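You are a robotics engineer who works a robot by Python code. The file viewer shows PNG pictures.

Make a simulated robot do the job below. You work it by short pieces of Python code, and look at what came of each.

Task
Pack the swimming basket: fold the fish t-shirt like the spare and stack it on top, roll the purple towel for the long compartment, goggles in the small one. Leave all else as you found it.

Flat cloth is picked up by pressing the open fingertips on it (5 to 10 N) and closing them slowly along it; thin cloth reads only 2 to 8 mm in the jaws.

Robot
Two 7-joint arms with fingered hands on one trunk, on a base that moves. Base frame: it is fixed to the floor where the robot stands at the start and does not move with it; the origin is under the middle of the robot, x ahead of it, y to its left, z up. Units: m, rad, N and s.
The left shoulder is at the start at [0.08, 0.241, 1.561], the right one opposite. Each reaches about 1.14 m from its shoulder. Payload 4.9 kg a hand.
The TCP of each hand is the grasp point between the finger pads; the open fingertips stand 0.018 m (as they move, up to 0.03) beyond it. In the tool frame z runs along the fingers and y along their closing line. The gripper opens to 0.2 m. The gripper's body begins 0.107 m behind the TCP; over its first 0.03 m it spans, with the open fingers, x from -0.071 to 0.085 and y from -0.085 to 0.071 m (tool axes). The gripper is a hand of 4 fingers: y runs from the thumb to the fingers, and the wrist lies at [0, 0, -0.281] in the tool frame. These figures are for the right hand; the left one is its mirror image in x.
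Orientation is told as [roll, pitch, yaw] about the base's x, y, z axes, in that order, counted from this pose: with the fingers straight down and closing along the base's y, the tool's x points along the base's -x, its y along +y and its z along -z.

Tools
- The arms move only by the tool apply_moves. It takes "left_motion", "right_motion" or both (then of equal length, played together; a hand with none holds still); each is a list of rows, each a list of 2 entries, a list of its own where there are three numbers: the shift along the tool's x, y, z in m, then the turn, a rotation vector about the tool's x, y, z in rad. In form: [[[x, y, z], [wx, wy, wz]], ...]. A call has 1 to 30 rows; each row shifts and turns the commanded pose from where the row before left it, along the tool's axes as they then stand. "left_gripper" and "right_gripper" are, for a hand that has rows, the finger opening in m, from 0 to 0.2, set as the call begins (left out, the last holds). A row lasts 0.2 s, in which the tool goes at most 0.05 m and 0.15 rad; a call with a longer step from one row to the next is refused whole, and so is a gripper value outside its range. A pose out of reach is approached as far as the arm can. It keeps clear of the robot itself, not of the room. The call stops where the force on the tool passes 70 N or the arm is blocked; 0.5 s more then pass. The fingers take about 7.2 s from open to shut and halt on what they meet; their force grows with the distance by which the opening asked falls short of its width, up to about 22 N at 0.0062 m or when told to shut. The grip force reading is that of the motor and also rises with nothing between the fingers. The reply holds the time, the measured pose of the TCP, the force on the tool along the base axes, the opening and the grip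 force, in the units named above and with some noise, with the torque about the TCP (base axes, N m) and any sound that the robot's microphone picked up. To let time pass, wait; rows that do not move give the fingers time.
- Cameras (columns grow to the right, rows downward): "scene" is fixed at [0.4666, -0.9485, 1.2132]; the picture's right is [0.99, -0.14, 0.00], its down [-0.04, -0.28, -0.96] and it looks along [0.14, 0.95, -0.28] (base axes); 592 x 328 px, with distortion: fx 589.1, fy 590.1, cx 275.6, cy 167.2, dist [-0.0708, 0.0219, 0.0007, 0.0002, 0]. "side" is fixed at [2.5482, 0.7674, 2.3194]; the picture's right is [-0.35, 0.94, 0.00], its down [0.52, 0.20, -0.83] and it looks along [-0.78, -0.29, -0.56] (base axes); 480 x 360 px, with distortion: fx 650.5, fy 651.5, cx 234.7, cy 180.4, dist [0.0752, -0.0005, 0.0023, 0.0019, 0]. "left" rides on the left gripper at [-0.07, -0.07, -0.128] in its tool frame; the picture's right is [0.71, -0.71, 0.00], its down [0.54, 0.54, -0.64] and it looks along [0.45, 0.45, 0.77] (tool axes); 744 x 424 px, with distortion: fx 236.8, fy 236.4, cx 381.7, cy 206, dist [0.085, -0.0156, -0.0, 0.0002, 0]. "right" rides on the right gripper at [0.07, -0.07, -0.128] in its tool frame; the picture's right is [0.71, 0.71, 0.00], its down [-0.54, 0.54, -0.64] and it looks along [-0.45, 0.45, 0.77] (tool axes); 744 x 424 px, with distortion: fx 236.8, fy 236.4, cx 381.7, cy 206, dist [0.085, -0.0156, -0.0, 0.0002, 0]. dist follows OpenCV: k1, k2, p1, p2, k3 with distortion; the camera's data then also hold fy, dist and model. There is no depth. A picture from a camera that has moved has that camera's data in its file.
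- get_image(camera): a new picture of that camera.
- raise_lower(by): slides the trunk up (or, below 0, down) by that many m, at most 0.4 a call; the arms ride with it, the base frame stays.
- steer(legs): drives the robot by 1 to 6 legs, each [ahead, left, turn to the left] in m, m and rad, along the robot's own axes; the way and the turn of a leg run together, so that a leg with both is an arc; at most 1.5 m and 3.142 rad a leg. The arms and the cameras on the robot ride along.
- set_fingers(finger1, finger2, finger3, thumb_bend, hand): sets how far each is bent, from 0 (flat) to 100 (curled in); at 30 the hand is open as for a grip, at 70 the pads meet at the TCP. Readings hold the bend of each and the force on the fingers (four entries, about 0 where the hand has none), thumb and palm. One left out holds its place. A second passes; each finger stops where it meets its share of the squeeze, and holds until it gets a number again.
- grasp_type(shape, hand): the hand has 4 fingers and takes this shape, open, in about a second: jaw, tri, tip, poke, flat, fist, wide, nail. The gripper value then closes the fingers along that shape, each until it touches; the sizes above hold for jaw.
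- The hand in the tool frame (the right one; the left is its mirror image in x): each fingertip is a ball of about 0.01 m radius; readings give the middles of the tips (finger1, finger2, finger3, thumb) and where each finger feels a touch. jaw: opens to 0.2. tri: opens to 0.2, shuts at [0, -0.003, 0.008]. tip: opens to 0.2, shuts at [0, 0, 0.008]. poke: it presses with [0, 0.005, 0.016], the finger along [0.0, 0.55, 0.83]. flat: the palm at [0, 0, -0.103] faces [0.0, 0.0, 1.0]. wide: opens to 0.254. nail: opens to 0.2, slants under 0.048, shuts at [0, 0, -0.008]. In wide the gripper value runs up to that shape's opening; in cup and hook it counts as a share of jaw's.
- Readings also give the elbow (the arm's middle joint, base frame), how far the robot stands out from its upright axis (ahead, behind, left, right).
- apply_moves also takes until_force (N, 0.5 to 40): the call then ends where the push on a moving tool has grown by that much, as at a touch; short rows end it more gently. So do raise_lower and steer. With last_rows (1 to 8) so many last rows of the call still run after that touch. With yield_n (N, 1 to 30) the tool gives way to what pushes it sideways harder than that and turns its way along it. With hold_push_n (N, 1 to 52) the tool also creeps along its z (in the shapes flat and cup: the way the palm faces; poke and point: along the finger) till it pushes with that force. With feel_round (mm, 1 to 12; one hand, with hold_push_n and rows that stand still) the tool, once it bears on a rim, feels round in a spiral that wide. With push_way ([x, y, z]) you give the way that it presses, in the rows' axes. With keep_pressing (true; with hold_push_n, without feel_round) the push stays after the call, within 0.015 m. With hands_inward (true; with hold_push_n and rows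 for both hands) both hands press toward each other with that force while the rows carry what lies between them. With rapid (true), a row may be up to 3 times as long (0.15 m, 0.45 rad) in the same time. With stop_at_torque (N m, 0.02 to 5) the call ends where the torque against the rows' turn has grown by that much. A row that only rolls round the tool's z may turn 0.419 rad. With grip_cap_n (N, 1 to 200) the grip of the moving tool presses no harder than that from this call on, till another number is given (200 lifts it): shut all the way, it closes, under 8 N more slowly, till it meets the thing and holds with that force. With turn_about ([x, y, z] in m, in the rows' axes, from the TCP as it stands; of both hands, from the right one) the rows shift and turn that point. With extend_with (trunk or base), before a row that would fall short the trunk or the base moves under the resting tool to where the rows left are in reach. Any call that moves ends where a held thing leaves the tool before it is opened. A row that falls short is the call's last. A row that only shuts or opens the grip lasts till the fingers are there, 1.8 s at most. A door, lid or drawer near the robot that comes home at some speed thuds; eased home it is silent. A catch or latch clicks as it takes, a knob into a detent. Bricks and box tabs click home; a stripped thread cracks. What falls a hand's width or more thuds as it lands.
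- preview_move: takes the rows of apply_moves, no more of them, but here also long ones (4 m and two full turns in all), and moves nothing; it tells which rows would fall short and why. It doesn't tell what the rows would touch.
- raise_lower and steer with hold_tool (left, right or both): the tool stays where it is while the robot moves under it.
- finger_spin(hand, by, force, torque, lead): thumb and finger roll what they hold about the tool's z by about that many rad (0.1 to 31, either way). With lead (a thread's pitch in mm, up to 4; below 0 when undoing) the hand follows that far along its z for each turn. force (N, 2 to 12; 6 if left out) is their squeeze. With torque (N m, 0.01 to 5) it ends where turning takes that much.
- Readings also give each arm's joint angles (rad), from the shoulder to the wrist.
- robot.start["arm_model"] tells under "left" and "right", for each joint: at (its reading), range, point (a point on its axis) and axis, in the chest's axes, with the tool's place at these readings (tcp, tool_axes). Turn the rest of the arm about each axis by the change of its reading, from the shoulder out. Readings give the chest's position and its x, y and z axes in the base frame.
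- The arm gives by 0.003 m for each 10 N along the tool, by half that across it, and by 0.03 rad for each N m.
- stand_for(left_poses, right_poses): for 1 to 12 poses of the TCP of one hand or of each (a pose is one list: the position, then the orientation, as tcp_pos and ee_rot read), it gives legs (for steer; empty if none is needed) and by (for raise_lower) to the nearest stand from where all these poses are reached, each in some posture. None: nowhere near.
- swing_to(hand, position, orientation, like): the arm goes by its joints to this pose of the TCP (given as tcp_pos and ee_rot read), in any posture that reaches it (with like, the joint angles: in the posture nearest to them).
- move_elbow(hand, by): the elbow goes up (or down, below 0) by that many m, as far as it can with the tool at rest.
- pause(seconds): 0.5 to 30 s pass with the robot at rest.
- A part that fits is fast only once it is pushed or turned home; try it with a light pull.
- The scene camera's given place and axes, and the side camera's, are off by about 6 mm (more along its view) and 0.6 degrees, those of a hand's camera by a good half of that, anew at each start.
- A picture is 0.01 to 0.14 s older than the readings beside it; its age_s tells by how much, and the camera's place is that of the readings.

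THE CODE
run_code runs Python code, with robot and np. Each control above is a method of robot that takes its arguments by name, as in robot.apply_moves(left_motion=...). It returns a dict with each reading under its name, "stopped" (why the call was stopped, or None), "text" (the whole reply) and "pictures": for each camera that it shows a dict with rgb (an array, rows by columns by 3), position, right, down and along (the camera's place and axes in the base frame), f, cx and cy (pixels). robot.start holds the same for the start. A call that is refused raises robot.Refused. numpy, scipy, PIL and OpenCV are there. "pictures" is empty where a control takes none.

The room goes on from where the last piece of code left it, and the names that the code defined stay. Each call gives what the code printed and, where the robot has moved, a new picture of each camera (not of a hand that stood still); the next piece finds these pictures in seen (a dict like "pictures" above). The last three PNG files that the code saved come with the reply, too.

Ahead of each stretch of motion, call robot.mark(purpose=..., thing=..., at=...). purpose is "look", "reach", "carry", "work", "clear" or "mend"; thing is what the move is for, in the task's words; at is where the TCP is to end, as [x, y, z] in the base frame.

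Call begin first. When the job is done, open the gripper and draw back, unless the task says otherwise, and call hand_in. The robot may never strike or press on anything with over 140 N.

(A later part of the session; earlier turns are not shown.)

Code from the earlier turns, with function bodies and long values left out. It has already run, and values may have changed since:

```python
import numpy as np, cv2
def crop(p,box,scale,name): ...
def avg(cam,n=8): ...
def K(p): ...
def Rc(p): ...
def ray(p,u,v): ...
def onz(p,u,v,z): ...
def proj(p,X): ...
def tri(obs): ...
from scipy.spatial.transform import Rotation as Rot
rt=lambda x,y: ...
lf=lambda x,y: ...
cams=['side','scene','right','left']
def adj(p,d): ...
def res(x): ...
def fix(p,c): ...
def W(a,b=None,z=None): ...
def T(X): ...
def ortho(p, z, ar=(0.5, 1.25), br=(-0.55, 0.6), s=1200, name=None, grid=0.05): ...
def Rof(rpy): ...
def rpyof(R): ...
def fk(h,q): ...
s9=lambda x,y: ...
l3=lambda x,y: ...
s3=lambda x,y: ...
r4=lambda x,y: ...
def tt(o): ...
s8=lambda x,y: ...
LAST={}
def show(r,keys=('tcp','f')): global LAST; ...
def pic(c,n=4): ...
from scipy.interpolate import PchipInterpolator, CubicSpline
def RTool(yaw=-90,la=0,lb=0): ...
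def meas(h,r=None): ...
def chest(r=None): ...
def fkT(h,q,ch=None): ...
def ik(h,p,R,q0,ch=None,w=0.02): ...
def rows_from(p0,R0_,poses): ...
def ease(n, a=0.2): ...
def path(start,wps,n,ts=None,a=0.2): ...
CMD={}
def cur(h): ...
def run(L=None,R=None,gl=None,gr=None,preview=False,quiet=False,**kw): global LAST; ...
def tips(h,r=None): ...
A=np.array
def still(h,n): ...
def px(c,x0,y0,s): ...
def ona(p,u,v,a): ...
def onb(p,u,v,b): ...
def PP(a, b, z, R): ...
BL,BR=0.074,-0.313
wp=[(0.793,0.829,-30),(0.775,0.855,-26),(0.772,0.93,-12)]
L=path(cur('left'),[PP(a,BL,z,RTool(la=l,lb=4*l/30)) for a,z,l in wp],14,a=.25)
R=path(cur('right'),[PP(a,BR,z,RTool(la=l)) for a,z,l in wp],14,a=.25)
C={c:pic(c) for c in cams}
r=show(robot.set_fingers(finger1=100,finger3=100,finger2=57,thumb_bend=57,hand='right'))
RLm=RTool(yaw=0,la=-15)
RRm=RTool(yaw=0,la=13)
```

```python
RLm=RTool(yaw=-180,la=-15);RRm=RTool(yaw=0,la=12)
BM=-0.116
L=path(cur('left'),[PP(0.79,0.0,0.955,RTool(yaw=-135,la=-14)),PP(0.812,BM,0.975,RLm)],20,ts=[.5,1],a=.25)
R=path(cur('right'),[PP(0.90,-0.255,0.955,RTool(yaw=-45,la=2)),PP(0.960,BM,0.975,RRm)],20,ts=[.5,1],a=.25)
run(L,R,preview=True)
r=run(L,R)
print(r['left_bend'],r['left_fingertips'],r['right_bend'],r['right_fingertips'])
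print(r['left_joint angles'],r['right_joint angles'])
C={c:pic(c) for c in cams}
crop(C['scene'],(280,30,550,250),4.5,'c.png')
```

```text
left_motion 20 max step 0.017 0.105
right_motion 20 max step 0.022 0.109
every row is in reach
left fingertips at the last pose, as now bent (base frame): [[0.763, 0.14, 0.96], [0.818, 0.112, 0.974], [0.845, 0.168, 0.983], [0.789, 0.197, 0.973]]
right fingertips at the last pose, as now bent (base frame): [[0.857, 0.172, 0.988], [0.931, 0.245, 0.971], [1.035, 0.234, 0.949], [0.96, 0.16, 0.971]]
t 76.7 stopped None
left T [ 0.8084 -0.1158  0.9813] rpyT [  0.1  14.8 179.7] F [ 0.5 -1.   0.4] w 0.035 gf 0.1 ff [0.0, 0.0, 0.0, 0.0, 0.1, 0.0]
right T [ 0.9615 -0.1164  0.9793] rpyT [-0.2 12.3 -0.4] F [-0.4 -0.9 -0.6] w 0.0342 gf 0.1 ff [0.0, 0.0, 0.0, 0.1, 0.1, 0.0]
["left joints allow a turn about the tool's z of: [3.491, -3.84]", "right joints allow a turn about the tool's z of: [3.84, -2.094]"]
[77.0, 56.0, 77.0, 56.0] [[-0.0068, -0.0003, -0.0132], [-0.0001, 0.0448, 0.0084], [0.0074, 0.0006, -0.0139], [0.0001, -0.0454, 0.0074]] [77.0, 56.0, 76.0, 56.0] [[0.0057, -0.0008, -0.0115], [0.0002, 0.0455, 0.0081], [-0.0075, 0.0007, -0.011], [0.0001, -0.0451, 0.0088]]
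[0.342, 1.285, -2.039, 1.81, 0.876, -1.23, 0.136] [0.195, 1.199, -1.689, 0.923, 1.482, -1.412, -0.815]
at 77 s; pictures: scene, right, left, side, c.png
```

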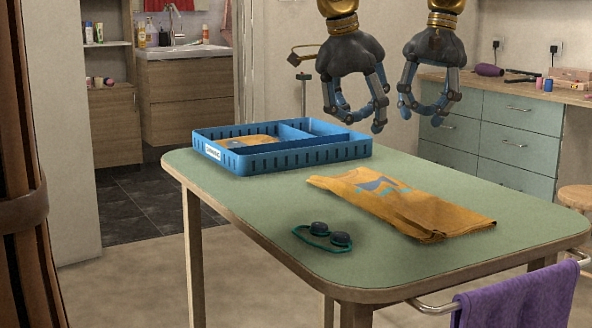

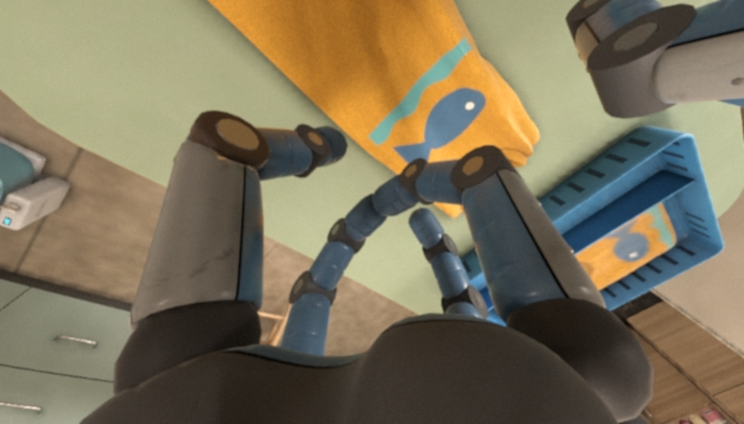

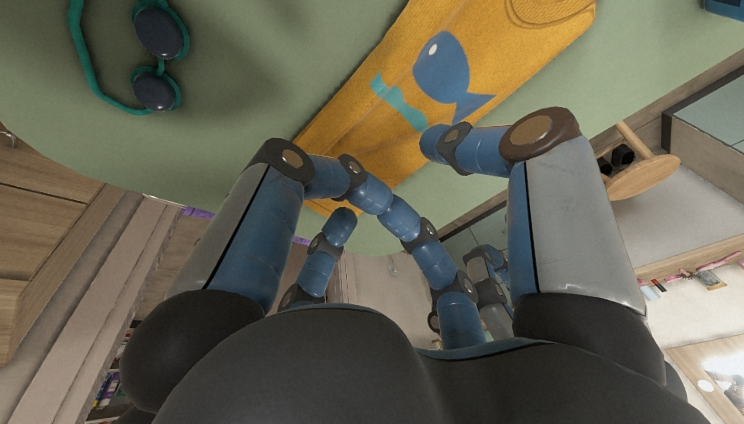

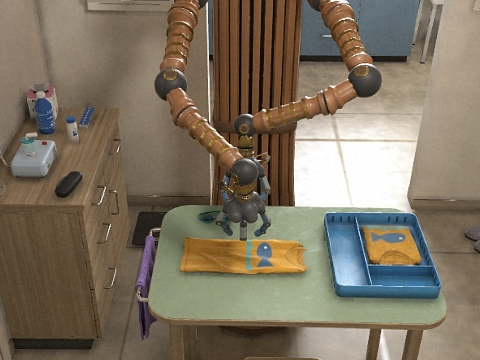

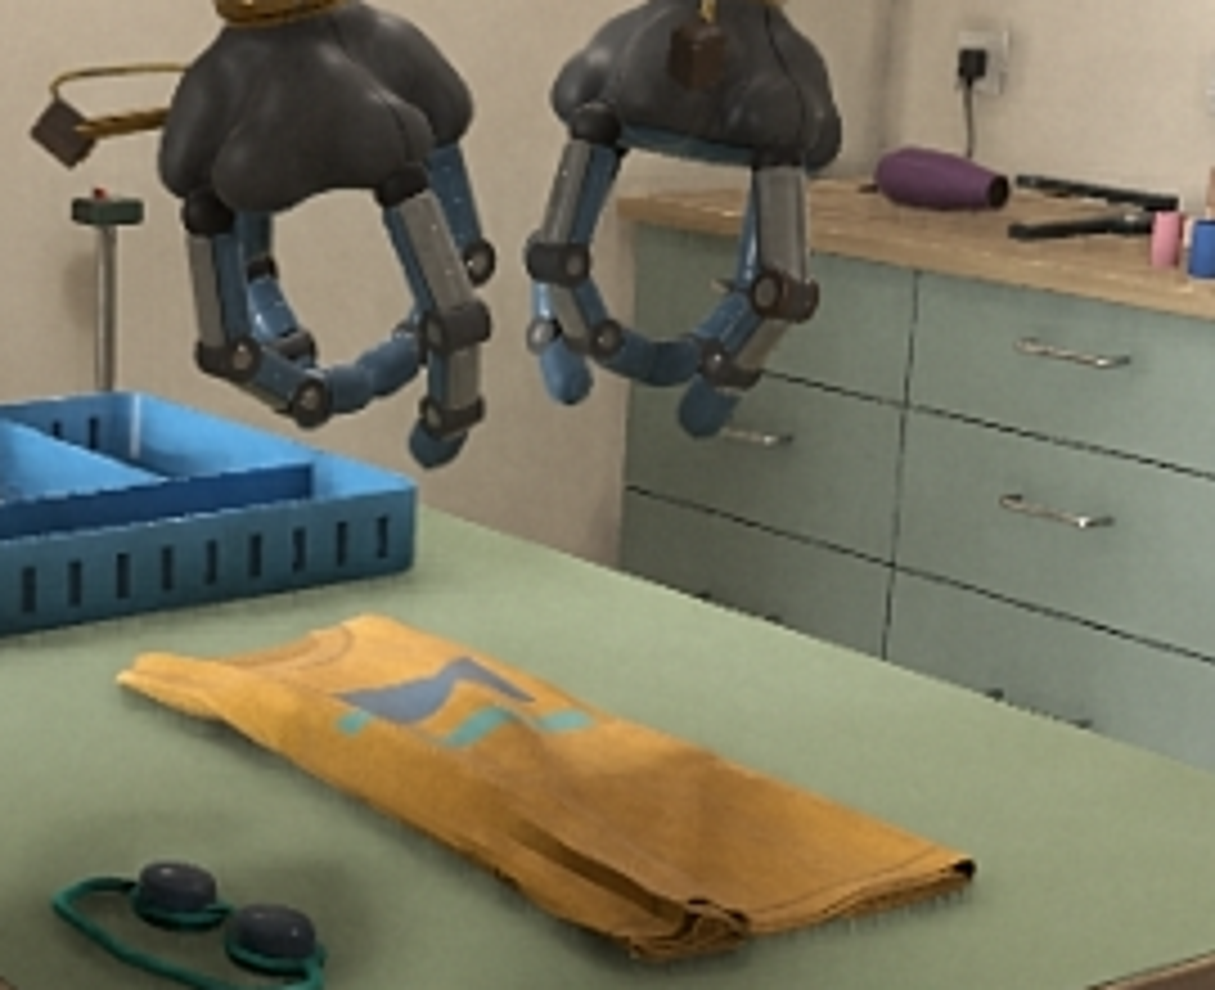

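```python
r=robot.set_fingers(finger1=0,finger3=100,hand='left')
r=robot.set_fingers(finger3=0,finger1=100,hand='right')
print(r['left_bend'],r['right_bend'])
r=show(robot.raise_lower(by=-0.09));CMD.clear()
print(r['left_bend'],r['left_fingertips'],r['right_bend'],r['right_fingertips'])
print(r['chest position'])
```

```text
[35.0, 56.0, 100.0, 56.0] [92.0, 56.0, 55.0, 56.0]
t 80.9 stopped None
left T [ 0.8084 -0.1154  0.8919] rpyT [  0.1  14.9 179.7] F [ 0.6 -0.1 -0.8] w 0.1338 gf 0.1 ff [0.0, 0.0, 0.0, 0.1, 0.0, 0.1]
right T [ 0.9611 -0.116   0.8896] rpyT [-0.2 12.3 -0.5] F [-0.3 -0.5 -1.2] w 0.0676 gf 0.1 ff [0.0, 0.0, 0.0, 0.0, 0.1, 0.0]
[0.0, 56.0, 100.0, 56.0] [[-0.1417, 0.0001, -0.0104], [-0.0001, 0.0448, 0.0084], [-0.0263, 0.0001, -0.0567], [0.0001, -0.0454, 0.0074]] [100.0, 56.0, 28.0, 55.0] [[-0.025, -0.0002, -0.057], [0.0002, 0.0455, 0.0081], [-0.1122, 0.0005, 0.0045], [0.0001, -0.0451, 0.0088]]
[0.238, -0.0027, 1.4706]
at 81 s; pictures: scene, right, left, side
```

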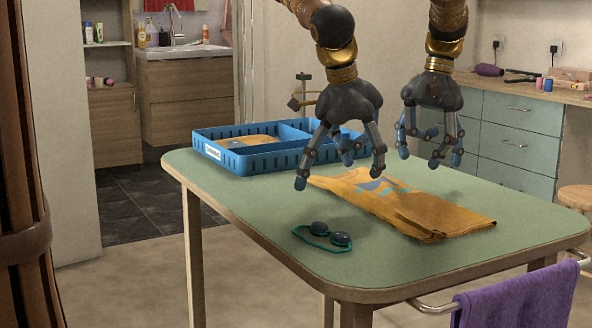

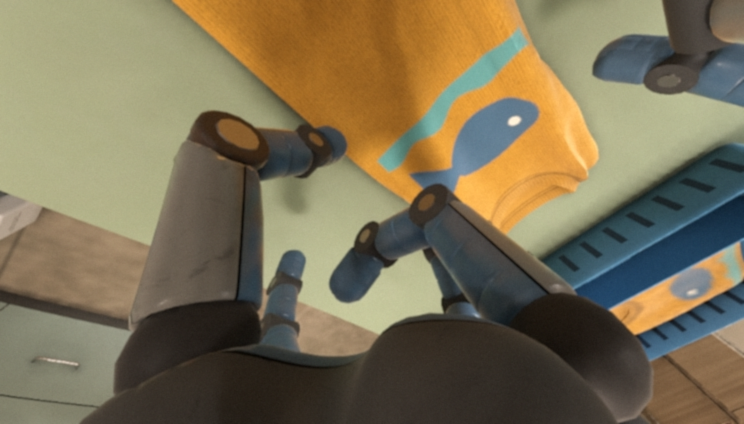

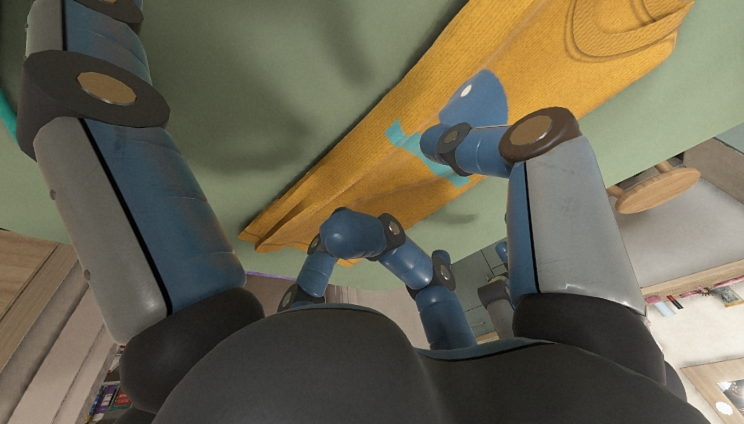

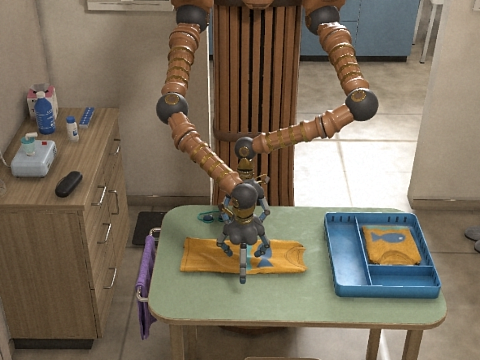

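```python
C={c:pic(c) for c in cams}
ortho(C['left'],0.81,ar=(0.75,1.02),br=(-0.36,0.14),s=2600,name='a.png',grid=0.02);
ortho(C['right'],0.81,ar=(0.75,1.02),br=(-0.36,0.14),s=2600,name='b.png',grid=0.02);
print(T(C['left']['position']),T(C['right']['position']))
print('wave near',tt([(C['left'],392,131),(C['right'],521,34)]))
print('eye',tt([(C['left'],466,90),(C['right'],514,120)]))
print('wave far',tt([(C['left'],462,182),(C['right'],385,164)]))
```

```text
[ 0.7084 -0.0441  0.9974] [ 0.92   -0.1846  1.0319]
wave near (array([ 0.8178, -0.0964,  0.8268]), [array([-0.9,  0.2]), array([-0.1,  1.3])])
eye (array([ 0.8462, -0.0361,  0.8153]), [array([-0.6,  0.1]), array([0.1, 0.5])])
wave far (array([ 0.9581, -0.0953,  0.8045]), [array([-0.1,  0. ]), array([0. , 0.1])])
at 81 s; pictures: a.png, b.png
```

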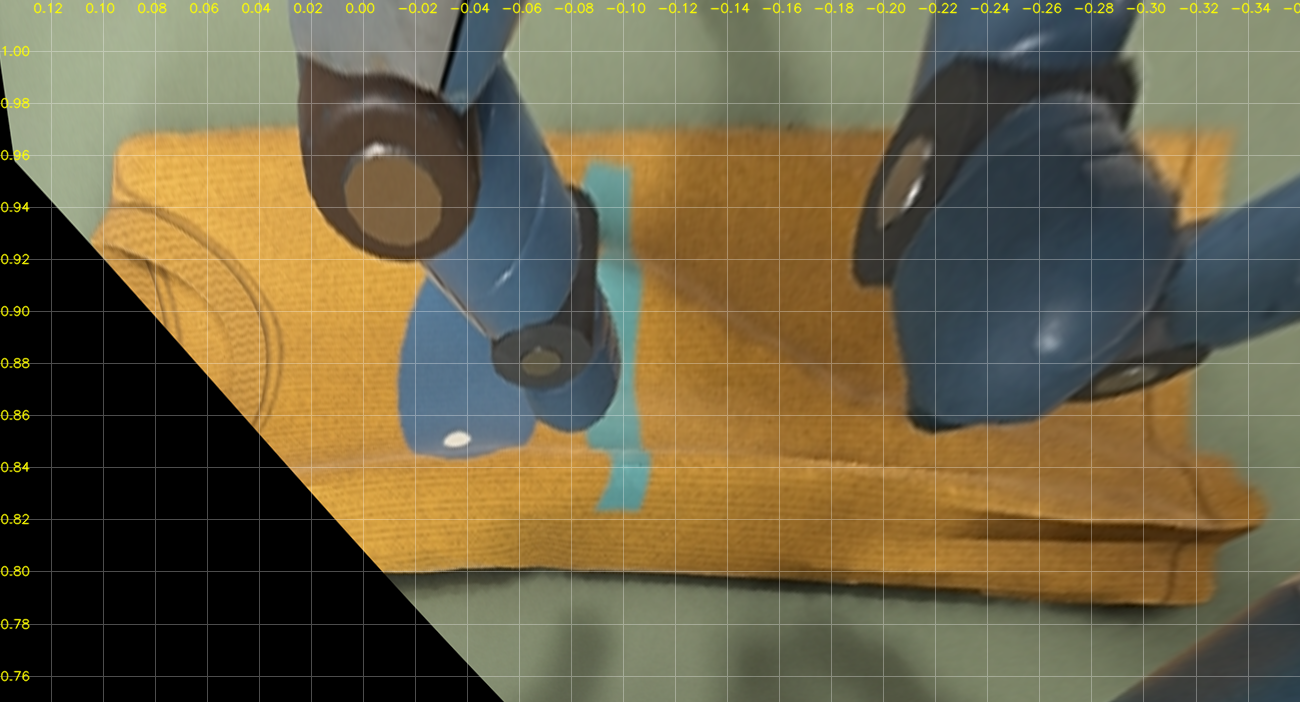

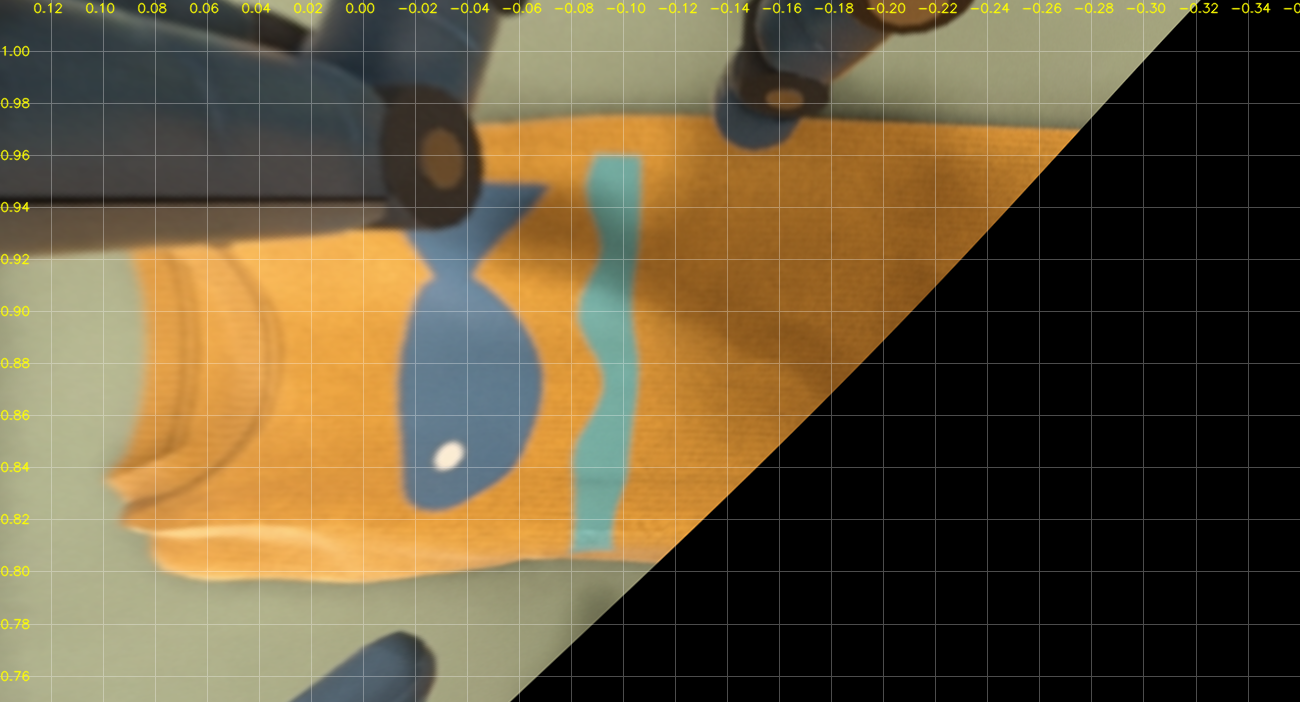

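```python
robot.set_fingers(finger2=62,thumb_bend=62,hand='left');LAST=robot.set_fingers(finger2=62,thumb_bend=62,hand='right')
RLm=RTool(yaw=-180,la=-5.5);RRm=RTool(yaw=0,la=5.5);BM=-0.115
L=path(cur('left'),[PP(0.815,BM,0.85,RTool(yaw=-180,la=-7)),PP(0.816,BM,0.822,RLm)],10,a=.25)
R=path(cur('right'),[PP(0.960,BM,0.85,RTool(yaw=0,la=7)),PP(0.960,BM,0.821,RRm)],10,a=.25)
run(L,R,preview=True)
r=run(L,R)
print(r['left_bend'],r['right_bend'],tips('left'),tips('right'))
crop(pic('scene'),(280,100,550,280),4.5,'c.png')
```

```text
left_motion 10 max step 0.009 0.029
right_motion 10 max step 0.008 0.024
every row is in reach
left fingertips at the last pose, as now bent (base frame): [[0.675, 0.11, 0.826], [0.819, 0.129, 0.822], [0.778, 0.146, 0.884], [0.8, 0.184, 0.822]]
right fingertips at the last pose, as now bent (base frame): [[0.974, 0.214, 0.884], [0.934, 0.234, 0.82], [1.078, 0.251, 0.826], [0.955, 0.176, 0.821]]
t 85.2 stopped None
left T [ 0.8154 -0.1152  0.8299] rpyT [   0.2    5.7 -179.8] F [-0.1 -2.2  0.2] w 0.1296 gf 0.0 ff [0.1, 0.1, 0.1, 0.0, 0.0, 0.0]
right T [ 0.9605 -0.1146  0.8291] rpyT [0.2 5.7 0.2] F [-1.5 -1.1  2.5] w 0.0608 gf 0.1 ff [0.0, 0.0, 0.0, 0.1, 0.0, 0.1]
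["left joints allow a turn about the tool's z of: [3.142, -3.84]", "right joints allow a turn about the tool's z of: [3.84, -2.094]"]
[0.0, 62.0, 100.0, 62.0] [100.0, 62.0, 0.0, 62.0] [[ 0.6734 -0.1159  0.8262]
 [ 0.8167 -0.1454  0.822 ]
 [ 0.7836 -0.1153  0.8837]
 [ 0.8164 -0.0867  0.8218]] [[ 0.991  -0.1149  0.8833]
 [ 0.9592 -0.0848  0.8212]
 [ 1.1009 -0.114   0.8244]
 [ 0.9596 -0.1454  0.8215]]
at 85 s; pictures: scene, right, left, side, c.png
```

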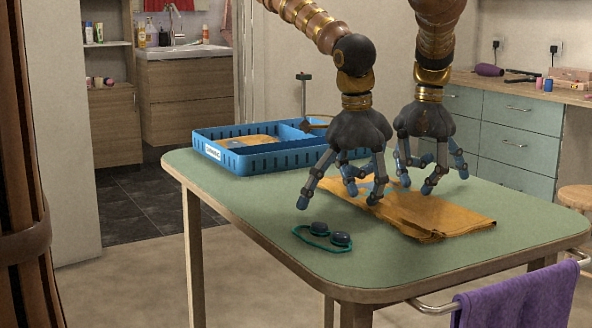

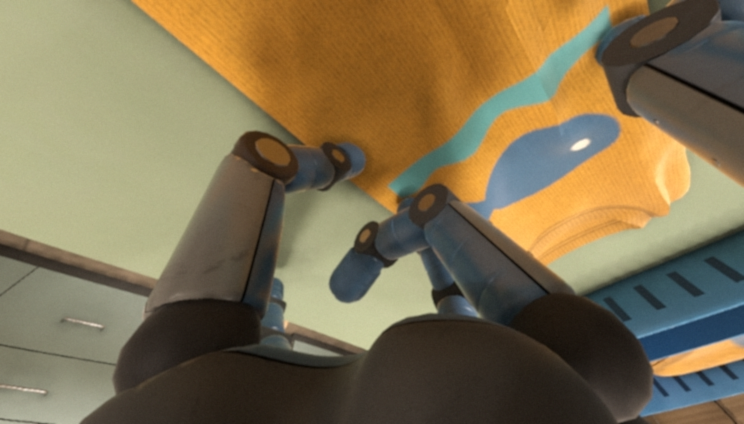

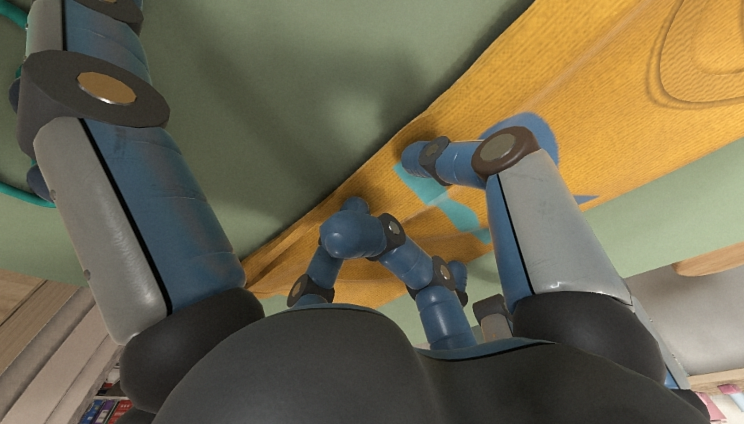

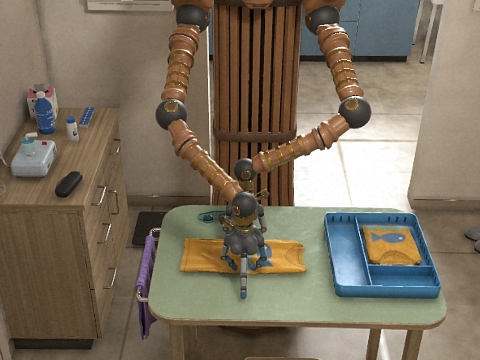

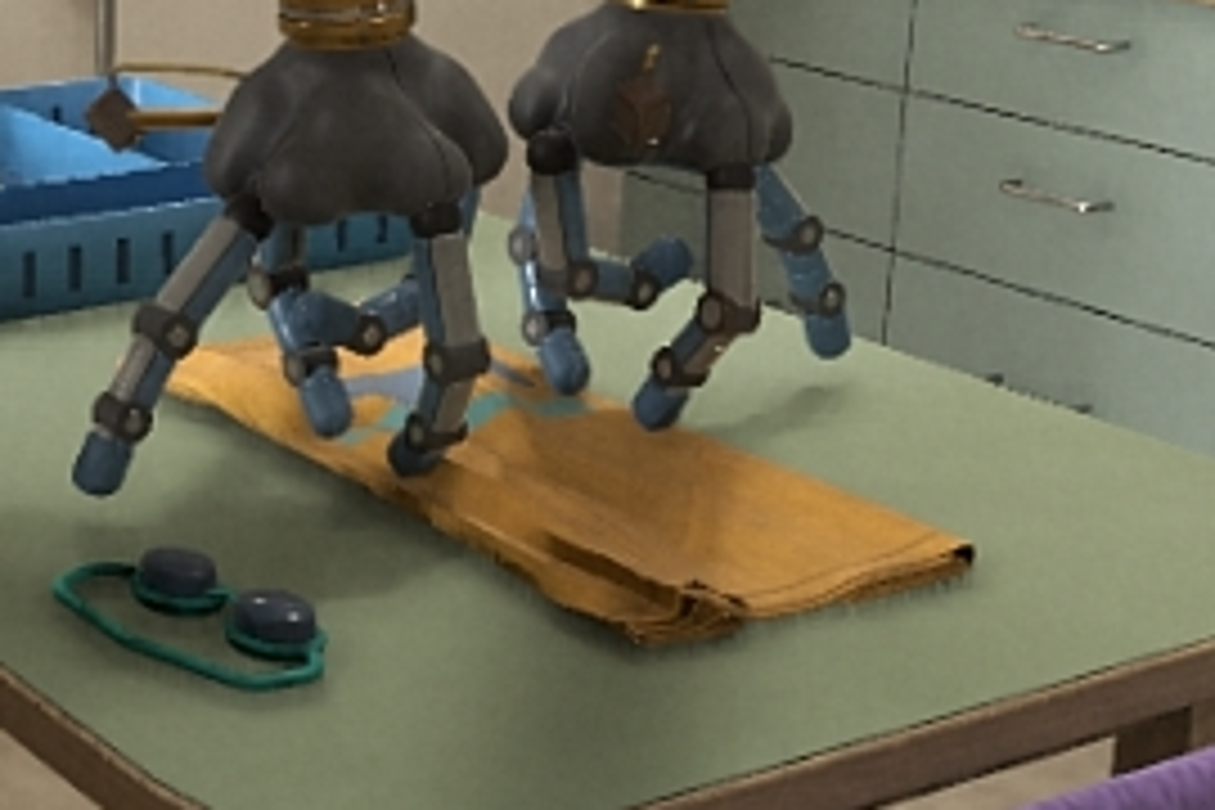

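```python
L=path(cur('left'),[PP(0.816,BM,0.8120,RLm)],4,a=.25);R=path(cur('right'),[PP(0.960,BM,0.8115,RRm)],4,a=.25)
L+=[L[-1]]*2;R+=[R[-1]]*2
r=run(L,R)
print(r['left_mean force'],r['right_mean force'],tips('left'),tips('right'))
```

```text
t 86.8 stopped None
left T [ 0.8155 -0.1153  0.8214] rpyT [   0.3    5.8 -179.8] F [-1.  -1.3  2.5] w 0.1292 gf 0.0 ff [0.0, 0.0, 0.1, 0.1, 0.0, 0.1]
right T [ 0.9617 -0.115   0.8217] rpyT [0.1 5.7 0.2] F [-0.5 -1.4  8.4] w 0.0593 gf 0.1 ff [0.0, 0.0, 0.1, 0.0, 0.0, 0.0]
["left joints allow a turn about the tool's z of: [3.142, -3.84]", "right joints allow a turn about the tool's z of: [3.84, -2.094]"]
[-0.31, -0.77, 1.86] [-0.22, -2.22, 9.23] [[ 0.6735 -0.1159  0.8175]
 [ 0.8171 -0.1436  0.8133]
 [ 0.7836 -0.1152  0.8752]
 [ 0.8164 -0.0884  0.8149]] [[ 0.9922 -0.1152  0.8759]
 [ 0.9599 -0.0846  0.814 ]
 [ 1.102  -0.1144  0.817 ]
 [ 0.9611 -0.143   0.8142]]
at 87 s; pictures: scene, right, left, side
```

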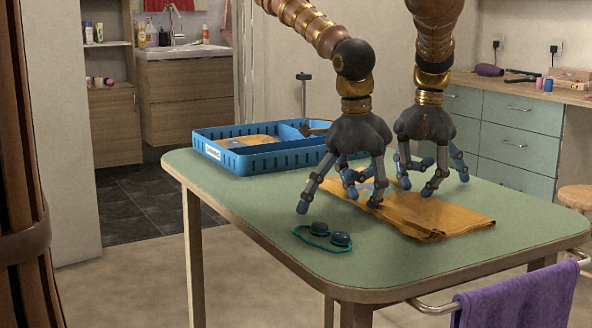

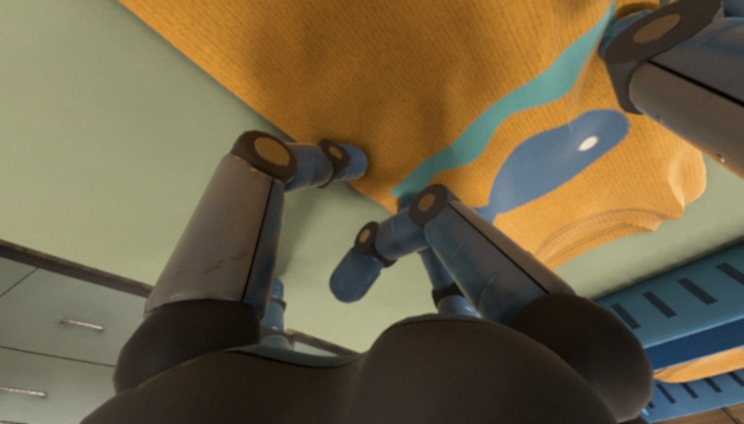

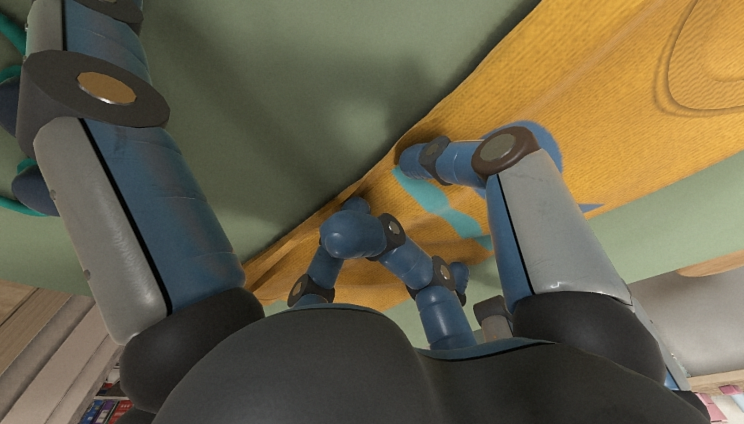

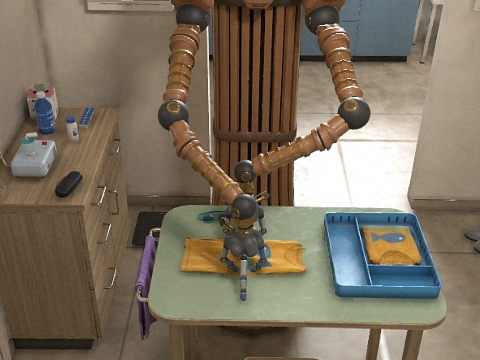

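```python
L=path(cur('left'),[PP(0.816,BM,0.8106,RLm)],1);L+=[L[-1]]*2
r=run(L,None)
robot.mark(purpose='work',thing='fish t-shirt',at=list(W(0.816,BM,0.821)))
for b in (66,72):
    for h in('left','right'):
        r=robot.set_fingers(finger2=b,thumb_bend=b,hand=h)
    show(r);print(r['left_bend'],r['right_bend'],tips('left')[[1,3]],tips('right')[[1,3]])
crop(pic('scene'),(300,150,520,260),6,'c.png');crop(pic('left'),(250,80,550,300),4,'a.png');crop(pic('right'),(230,60,630,300),3,'b.png')
```

```text
t 87.9 stopped None
left T [ 0.8157 -0.1153  0.821 ] rpyT [   0.4    5.9 -179.8] F [ 0.3 -1.3  4. ] w 0.1292 gf 0.1 ff [0.0, 0.1, 0.0, 0.0, 0.0, 0.1]
right T [ 0.9615 -0.1138  0.8209] rpyT [0.3 5.3 0.3] F [0.1 0.3 7.4] w 0.0574 gf 0.0 ff [0.0, 0.0, 0.1, 0.0, 0.0, 0.0]
["left joints allow a turn about the tool's z of: [3.142, -3.84]"]
t 90.0 stopped None
left T [ 0.8155 -0.1155  0.821 ] rpyT [   0.4    5.9 -179.8] F [ 0.1 -1.7  3.9] w 0.1277 gf 0.0 ff [0.0, 0.0, 0.0, 0.0, 0.0, 0.1]
right T [ 0.9616 -0.1137  0.8214] rpyT [0.3 5.3 0.2] F [-0.1  0.6  7.7] w 0.0551 gf 0.1 ff [0.0, 0.0, 0.0, 0.1, 0.0, 0.1]
[0.0, 67.0, 100.0, 67.0] [100.0, 66.0, 0.0, 67.0] [[ 0.8173 -0.1351  0.8142]
 [ 0.8165 -0.0983  0.815 ]] [[ 0.9596 -0.0951  0.8132]
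 [ 0.9609 -0.1306  0.8157]]
t 92.3 stopped None
left T [ 0.8155 -0.116   0.8222] rpyT [   0.5    5.9 -179.9] F [-0.1 -1.3  7. ] w 0.1269 gf 0.1 ff [0.0, 0.0, 0.0, 0.0, 0.1, 0.0]
right T [ 0.9613 -0.1132  0.8225] rpyT [0.4 5.2 0.3] F [-0.6  1.1  7.9] w 0.0536 gf 0.0 ff [0.1, 0.0, 0.0, 0.1, 0.0, 0.1]
[0.0, 69.0, 100.0, 70.0] [100.0, 68.0, 0.0, 70.0] [[ 0.8173 -0.1284  0.8136]
 [ 0.8158 -0.1073  0.8148]] [[ 0.9594 -0.0993  0.8138]
 [ 0.9609 -0.1217  0.8154]]
at 92 s; pictures: scene, right, side, c.png, a.png, b.png
```

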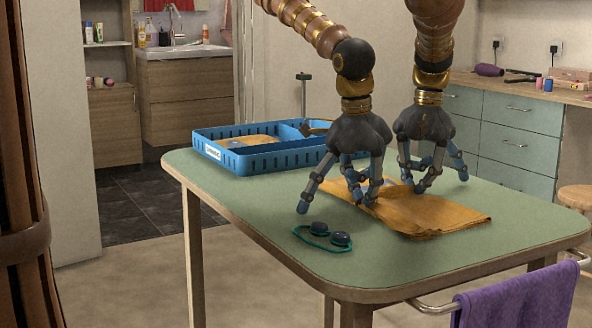

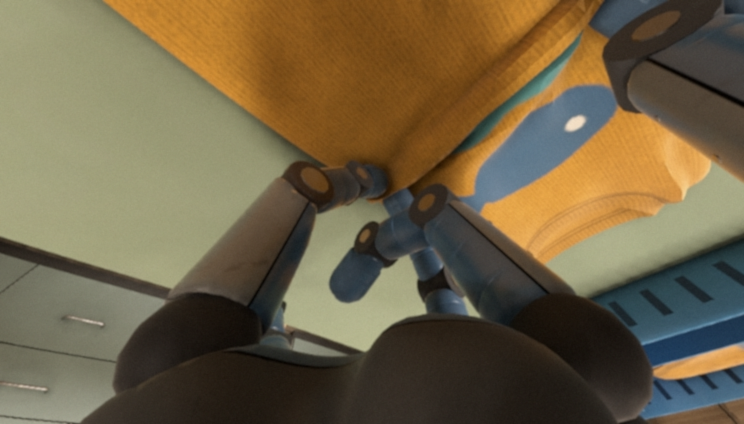

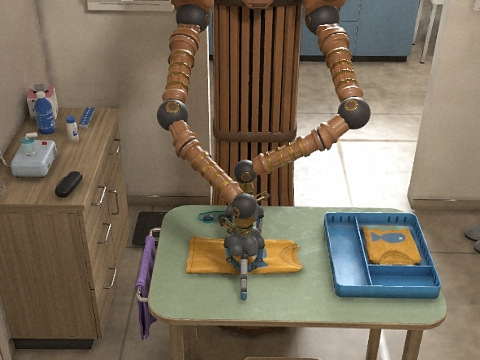

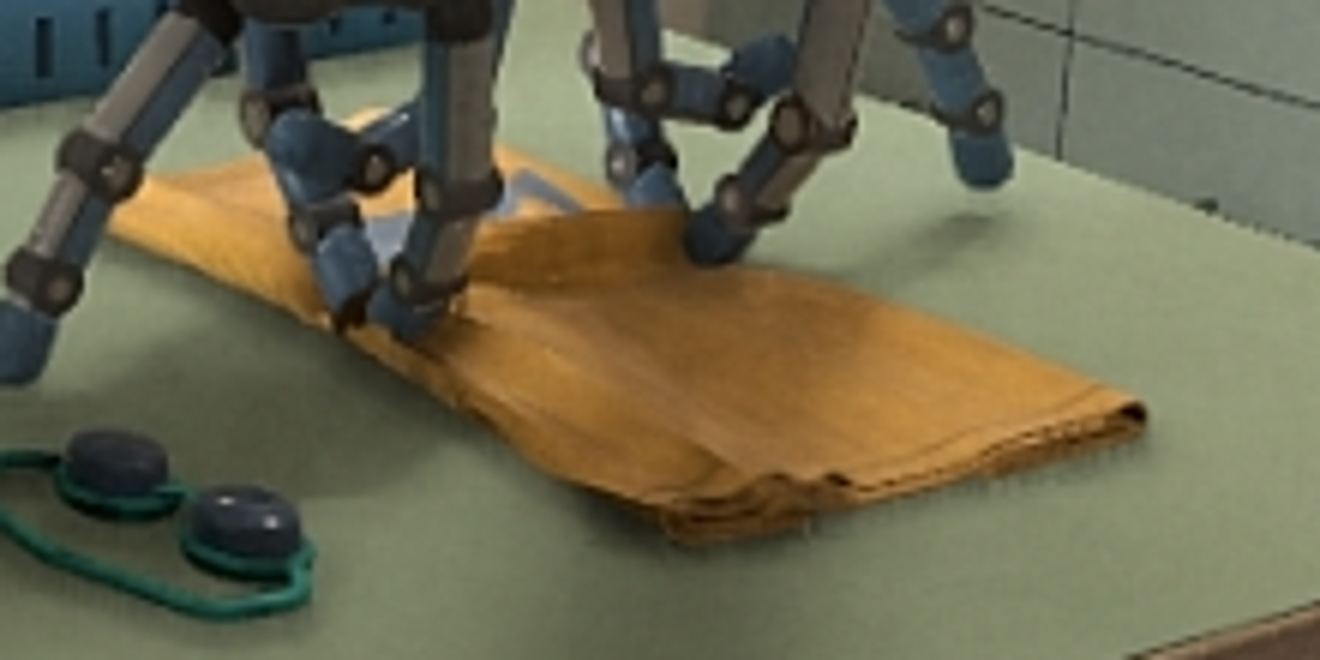

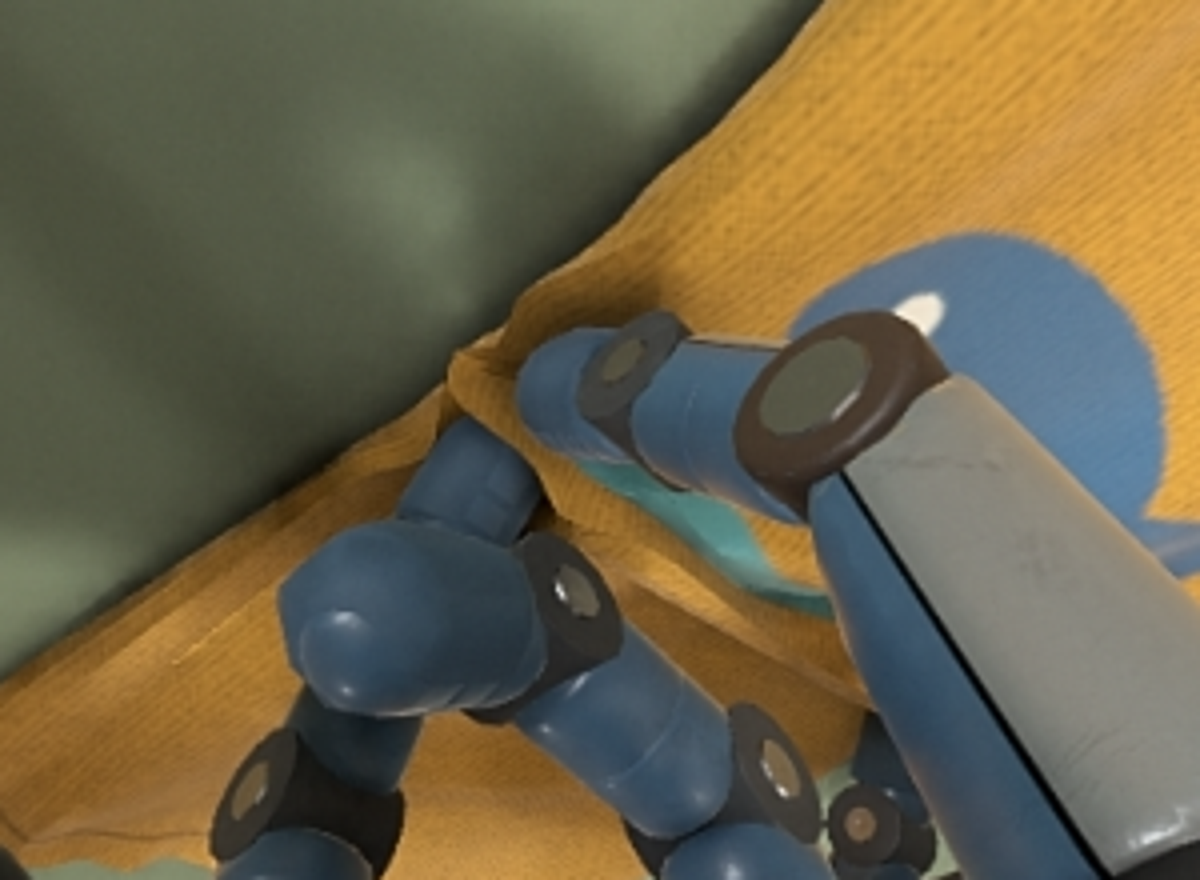

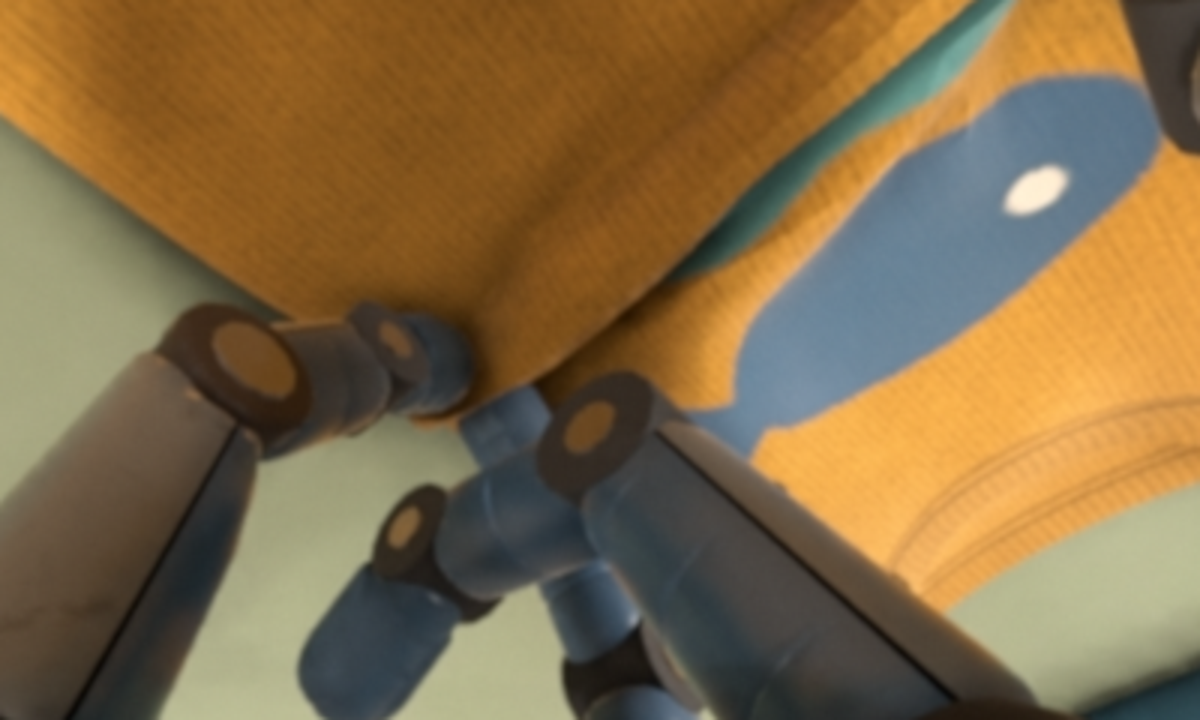

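```python
AC=0.888
def pair(ac,bc,z,rot,half=0.074,lean=5.5,tilt=0):
    """both hands on a line; rot=0: left near, right far; rot=-90: left at +b. tilt: wrists lean to -a (deg)"""
    Z=Rot.from_euler('z',rot,degrees=True).as_matrix();Y=Rot.from_euler('y',-tilt,degrees=True).as_matrix()
    o=Z@A([half,0,0])
    return PP(ac-o[0],bc-o[1],z,Y@Z@RTool(yaw=-180,la=-lean)),PP(ac+o[0],bc+o[1],z,Y@Z@RTool(yaw=0,la=lean))
robot.mark(purpose='work',thing='fish t-shirt',at=list(W(0.814,BM,0.93)))
w=[pair(AC,BM,0.835,0,half=0.0725),pair(AC,BM,0.925,0,half=0.074,lean=8)]
r=run(path(cur('left'),[x[0] for x in w],12,a=.3),path(cur('right'),[x[1] for x in w],12,a=.3))
print(r['left_bend'],r['right_bend'])
crop(pic('scene'),(280,90,520,260),5,'c.png');crop(pic('side'),(170,170,330,300),7,'a.png')
```

```text
t 95.0 stopped None
left T [ 0.8128 -0.115   0.9334] rpyT [   0.4    8.1 -179.8] F [-1.3  0.2 -1.7] w 0.1269 gf 0.0 ff [0.1, 0.1, 0.0, 0.0, 0.0, 0.1]
right T [ 0.9638 -0.1147  0.9335] rpyT [0.3 8.  0.2] F [ 0.7 -1.3 -1.1] w 0.0536 gf 0.0 ff [0.2, 0.0, 0.0, 0.0, 0.1, 0.1]
["left joints allow a turn about the tool's z of: [3.142, -3.84]", "right joints allow a turn about the tool's z of: [3.665, -2.269]"]
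[0.0, 69.0, 100.0, 70.0] [100.0, 68.0, 0.0, 70.0]
at 95 s; pictures: scene, right, left, side, c.png, a.png
```

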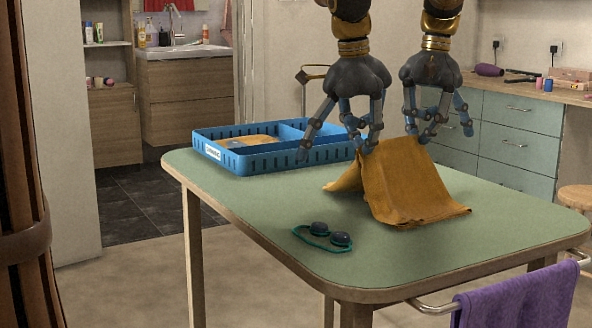

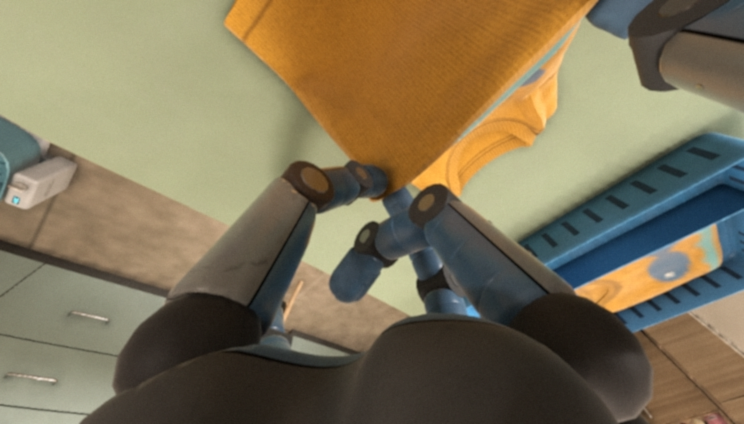

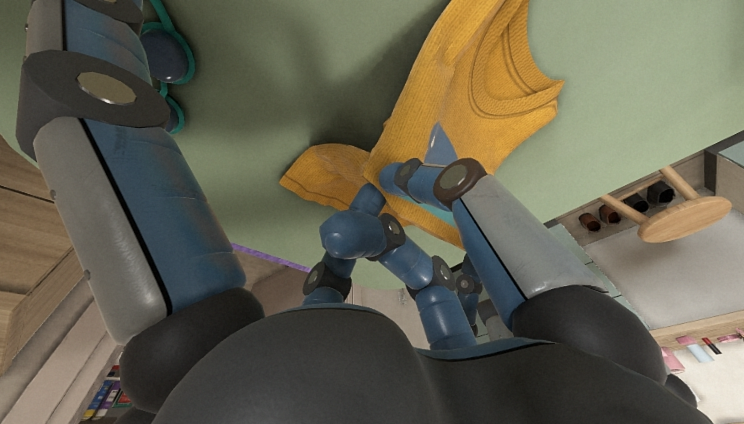

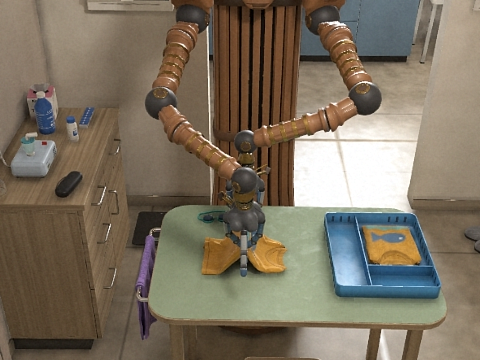

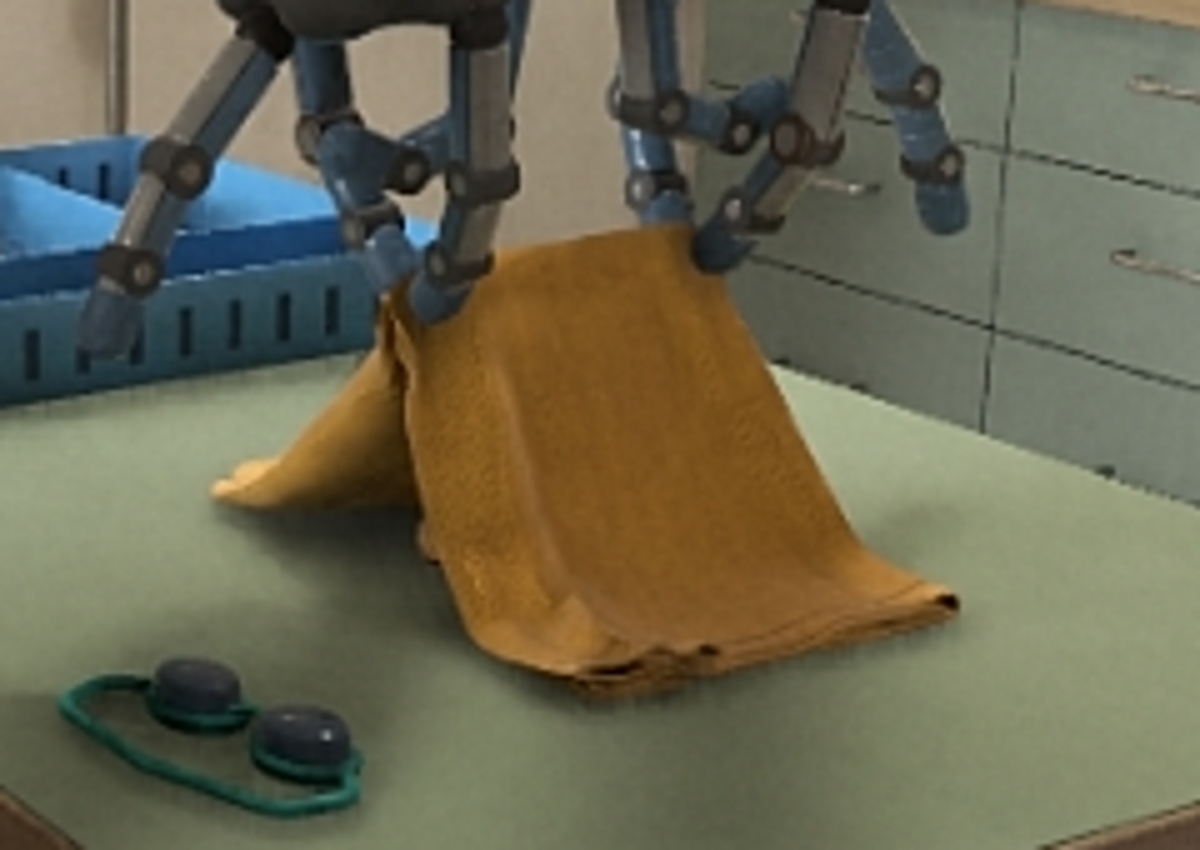

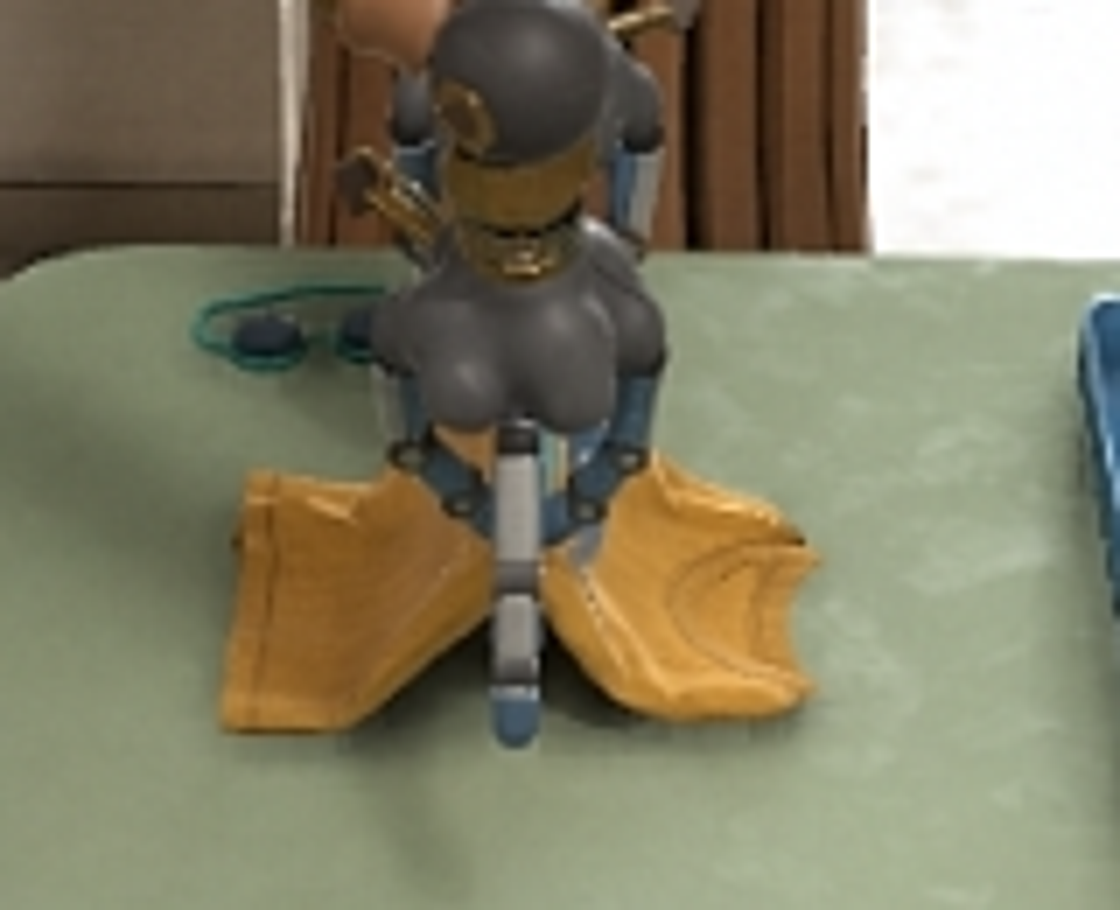

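```python
def pairpath(keys,n,ts,a=.25):
    """keys: list of (ac,bc,z,rot,half,lean,tilt), first = present"""
    f=PchipInterpolator(np.r_[0,ts]/ts[-1],A(keys,float));v=f(np.clip(ease(n,a),0,1))
    P=[pair(*k) for k in v];return [p[0] for p in P],[p[1] for p in P]
robot.mark(purpose='carry',thing='fish t-shirt',at=list(W(0.88,-0.04,1.11)))
K0=(AC,BM,0.925,0,0.074,8,0)
K1=(AC,BM,1.05,0,0.074,8,0)
K2=(0.885,-0.08,1.11,-90,0.074,8,0)
L,R=pairpath([K0,K1,K2],30,[.35,1],a=.2)
run(L,R,preview=True)
r=run(L,R)
print(r['left_joint angles'],r['right_joint angles'])
C={c:pic(c) for c in cams}
crop(C['scene'],(280,10,520,240),4.5,'c.png');crop(C['side'],(180,130,330,280),7,'a.png')
```

```text
left_motion 30 max step 0.017 0.147
right_motion 30 max step 0.017 0.147
every row is in reach
left fingertips at the last pose, as now bent (base frame): [[0.791, 0.417, 1.108], [0.827, 0.277, 1.109], [0.826, 0.315, 1.17], [0.846, 0.285, 1.111]]
right fingertips at the last pose, as now bent (base frame): [[0.897, 0.109, 1.17], [0.899, 0.146, 1.109], [0.933, 0.008, 1.108], [0.879, 0.139, 1.111]]
t 101.7 stopped None
left T [ 0.884  -0.0044  1.1175] rpyT [-0.3  8.2 89.9] F [ 0.6 -1.8 -1. ] w 0.1269 gf 0.1 ff [0.0, 0.1, 0.1, 0.1, 0.1, 0.1]
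right T [ 0.8844 -0.1562  1.1176] rpyT [ -0.1   8.2 -89.5] F [ 1.9 -0.4 -0.2] w 0.0536 gf 0.0 ff [0.1, 0.1, 0.1, 0.0, 0.1, 0.1]
["left joints allow a turn about the tool's z of: [0.873, -5.236]", "right joints allow a turn about the tool's z of: [1.92, -4.014]"]
[0.642, 1.592, -1.745, 1.815, 1.595, -1.26, -1.977] [0.649, 1.412, -1.588, 1.801, 1.468, -1.457, 1.136]
at 102 s; pictures: scene, right, left, side, c.png, a.png
```

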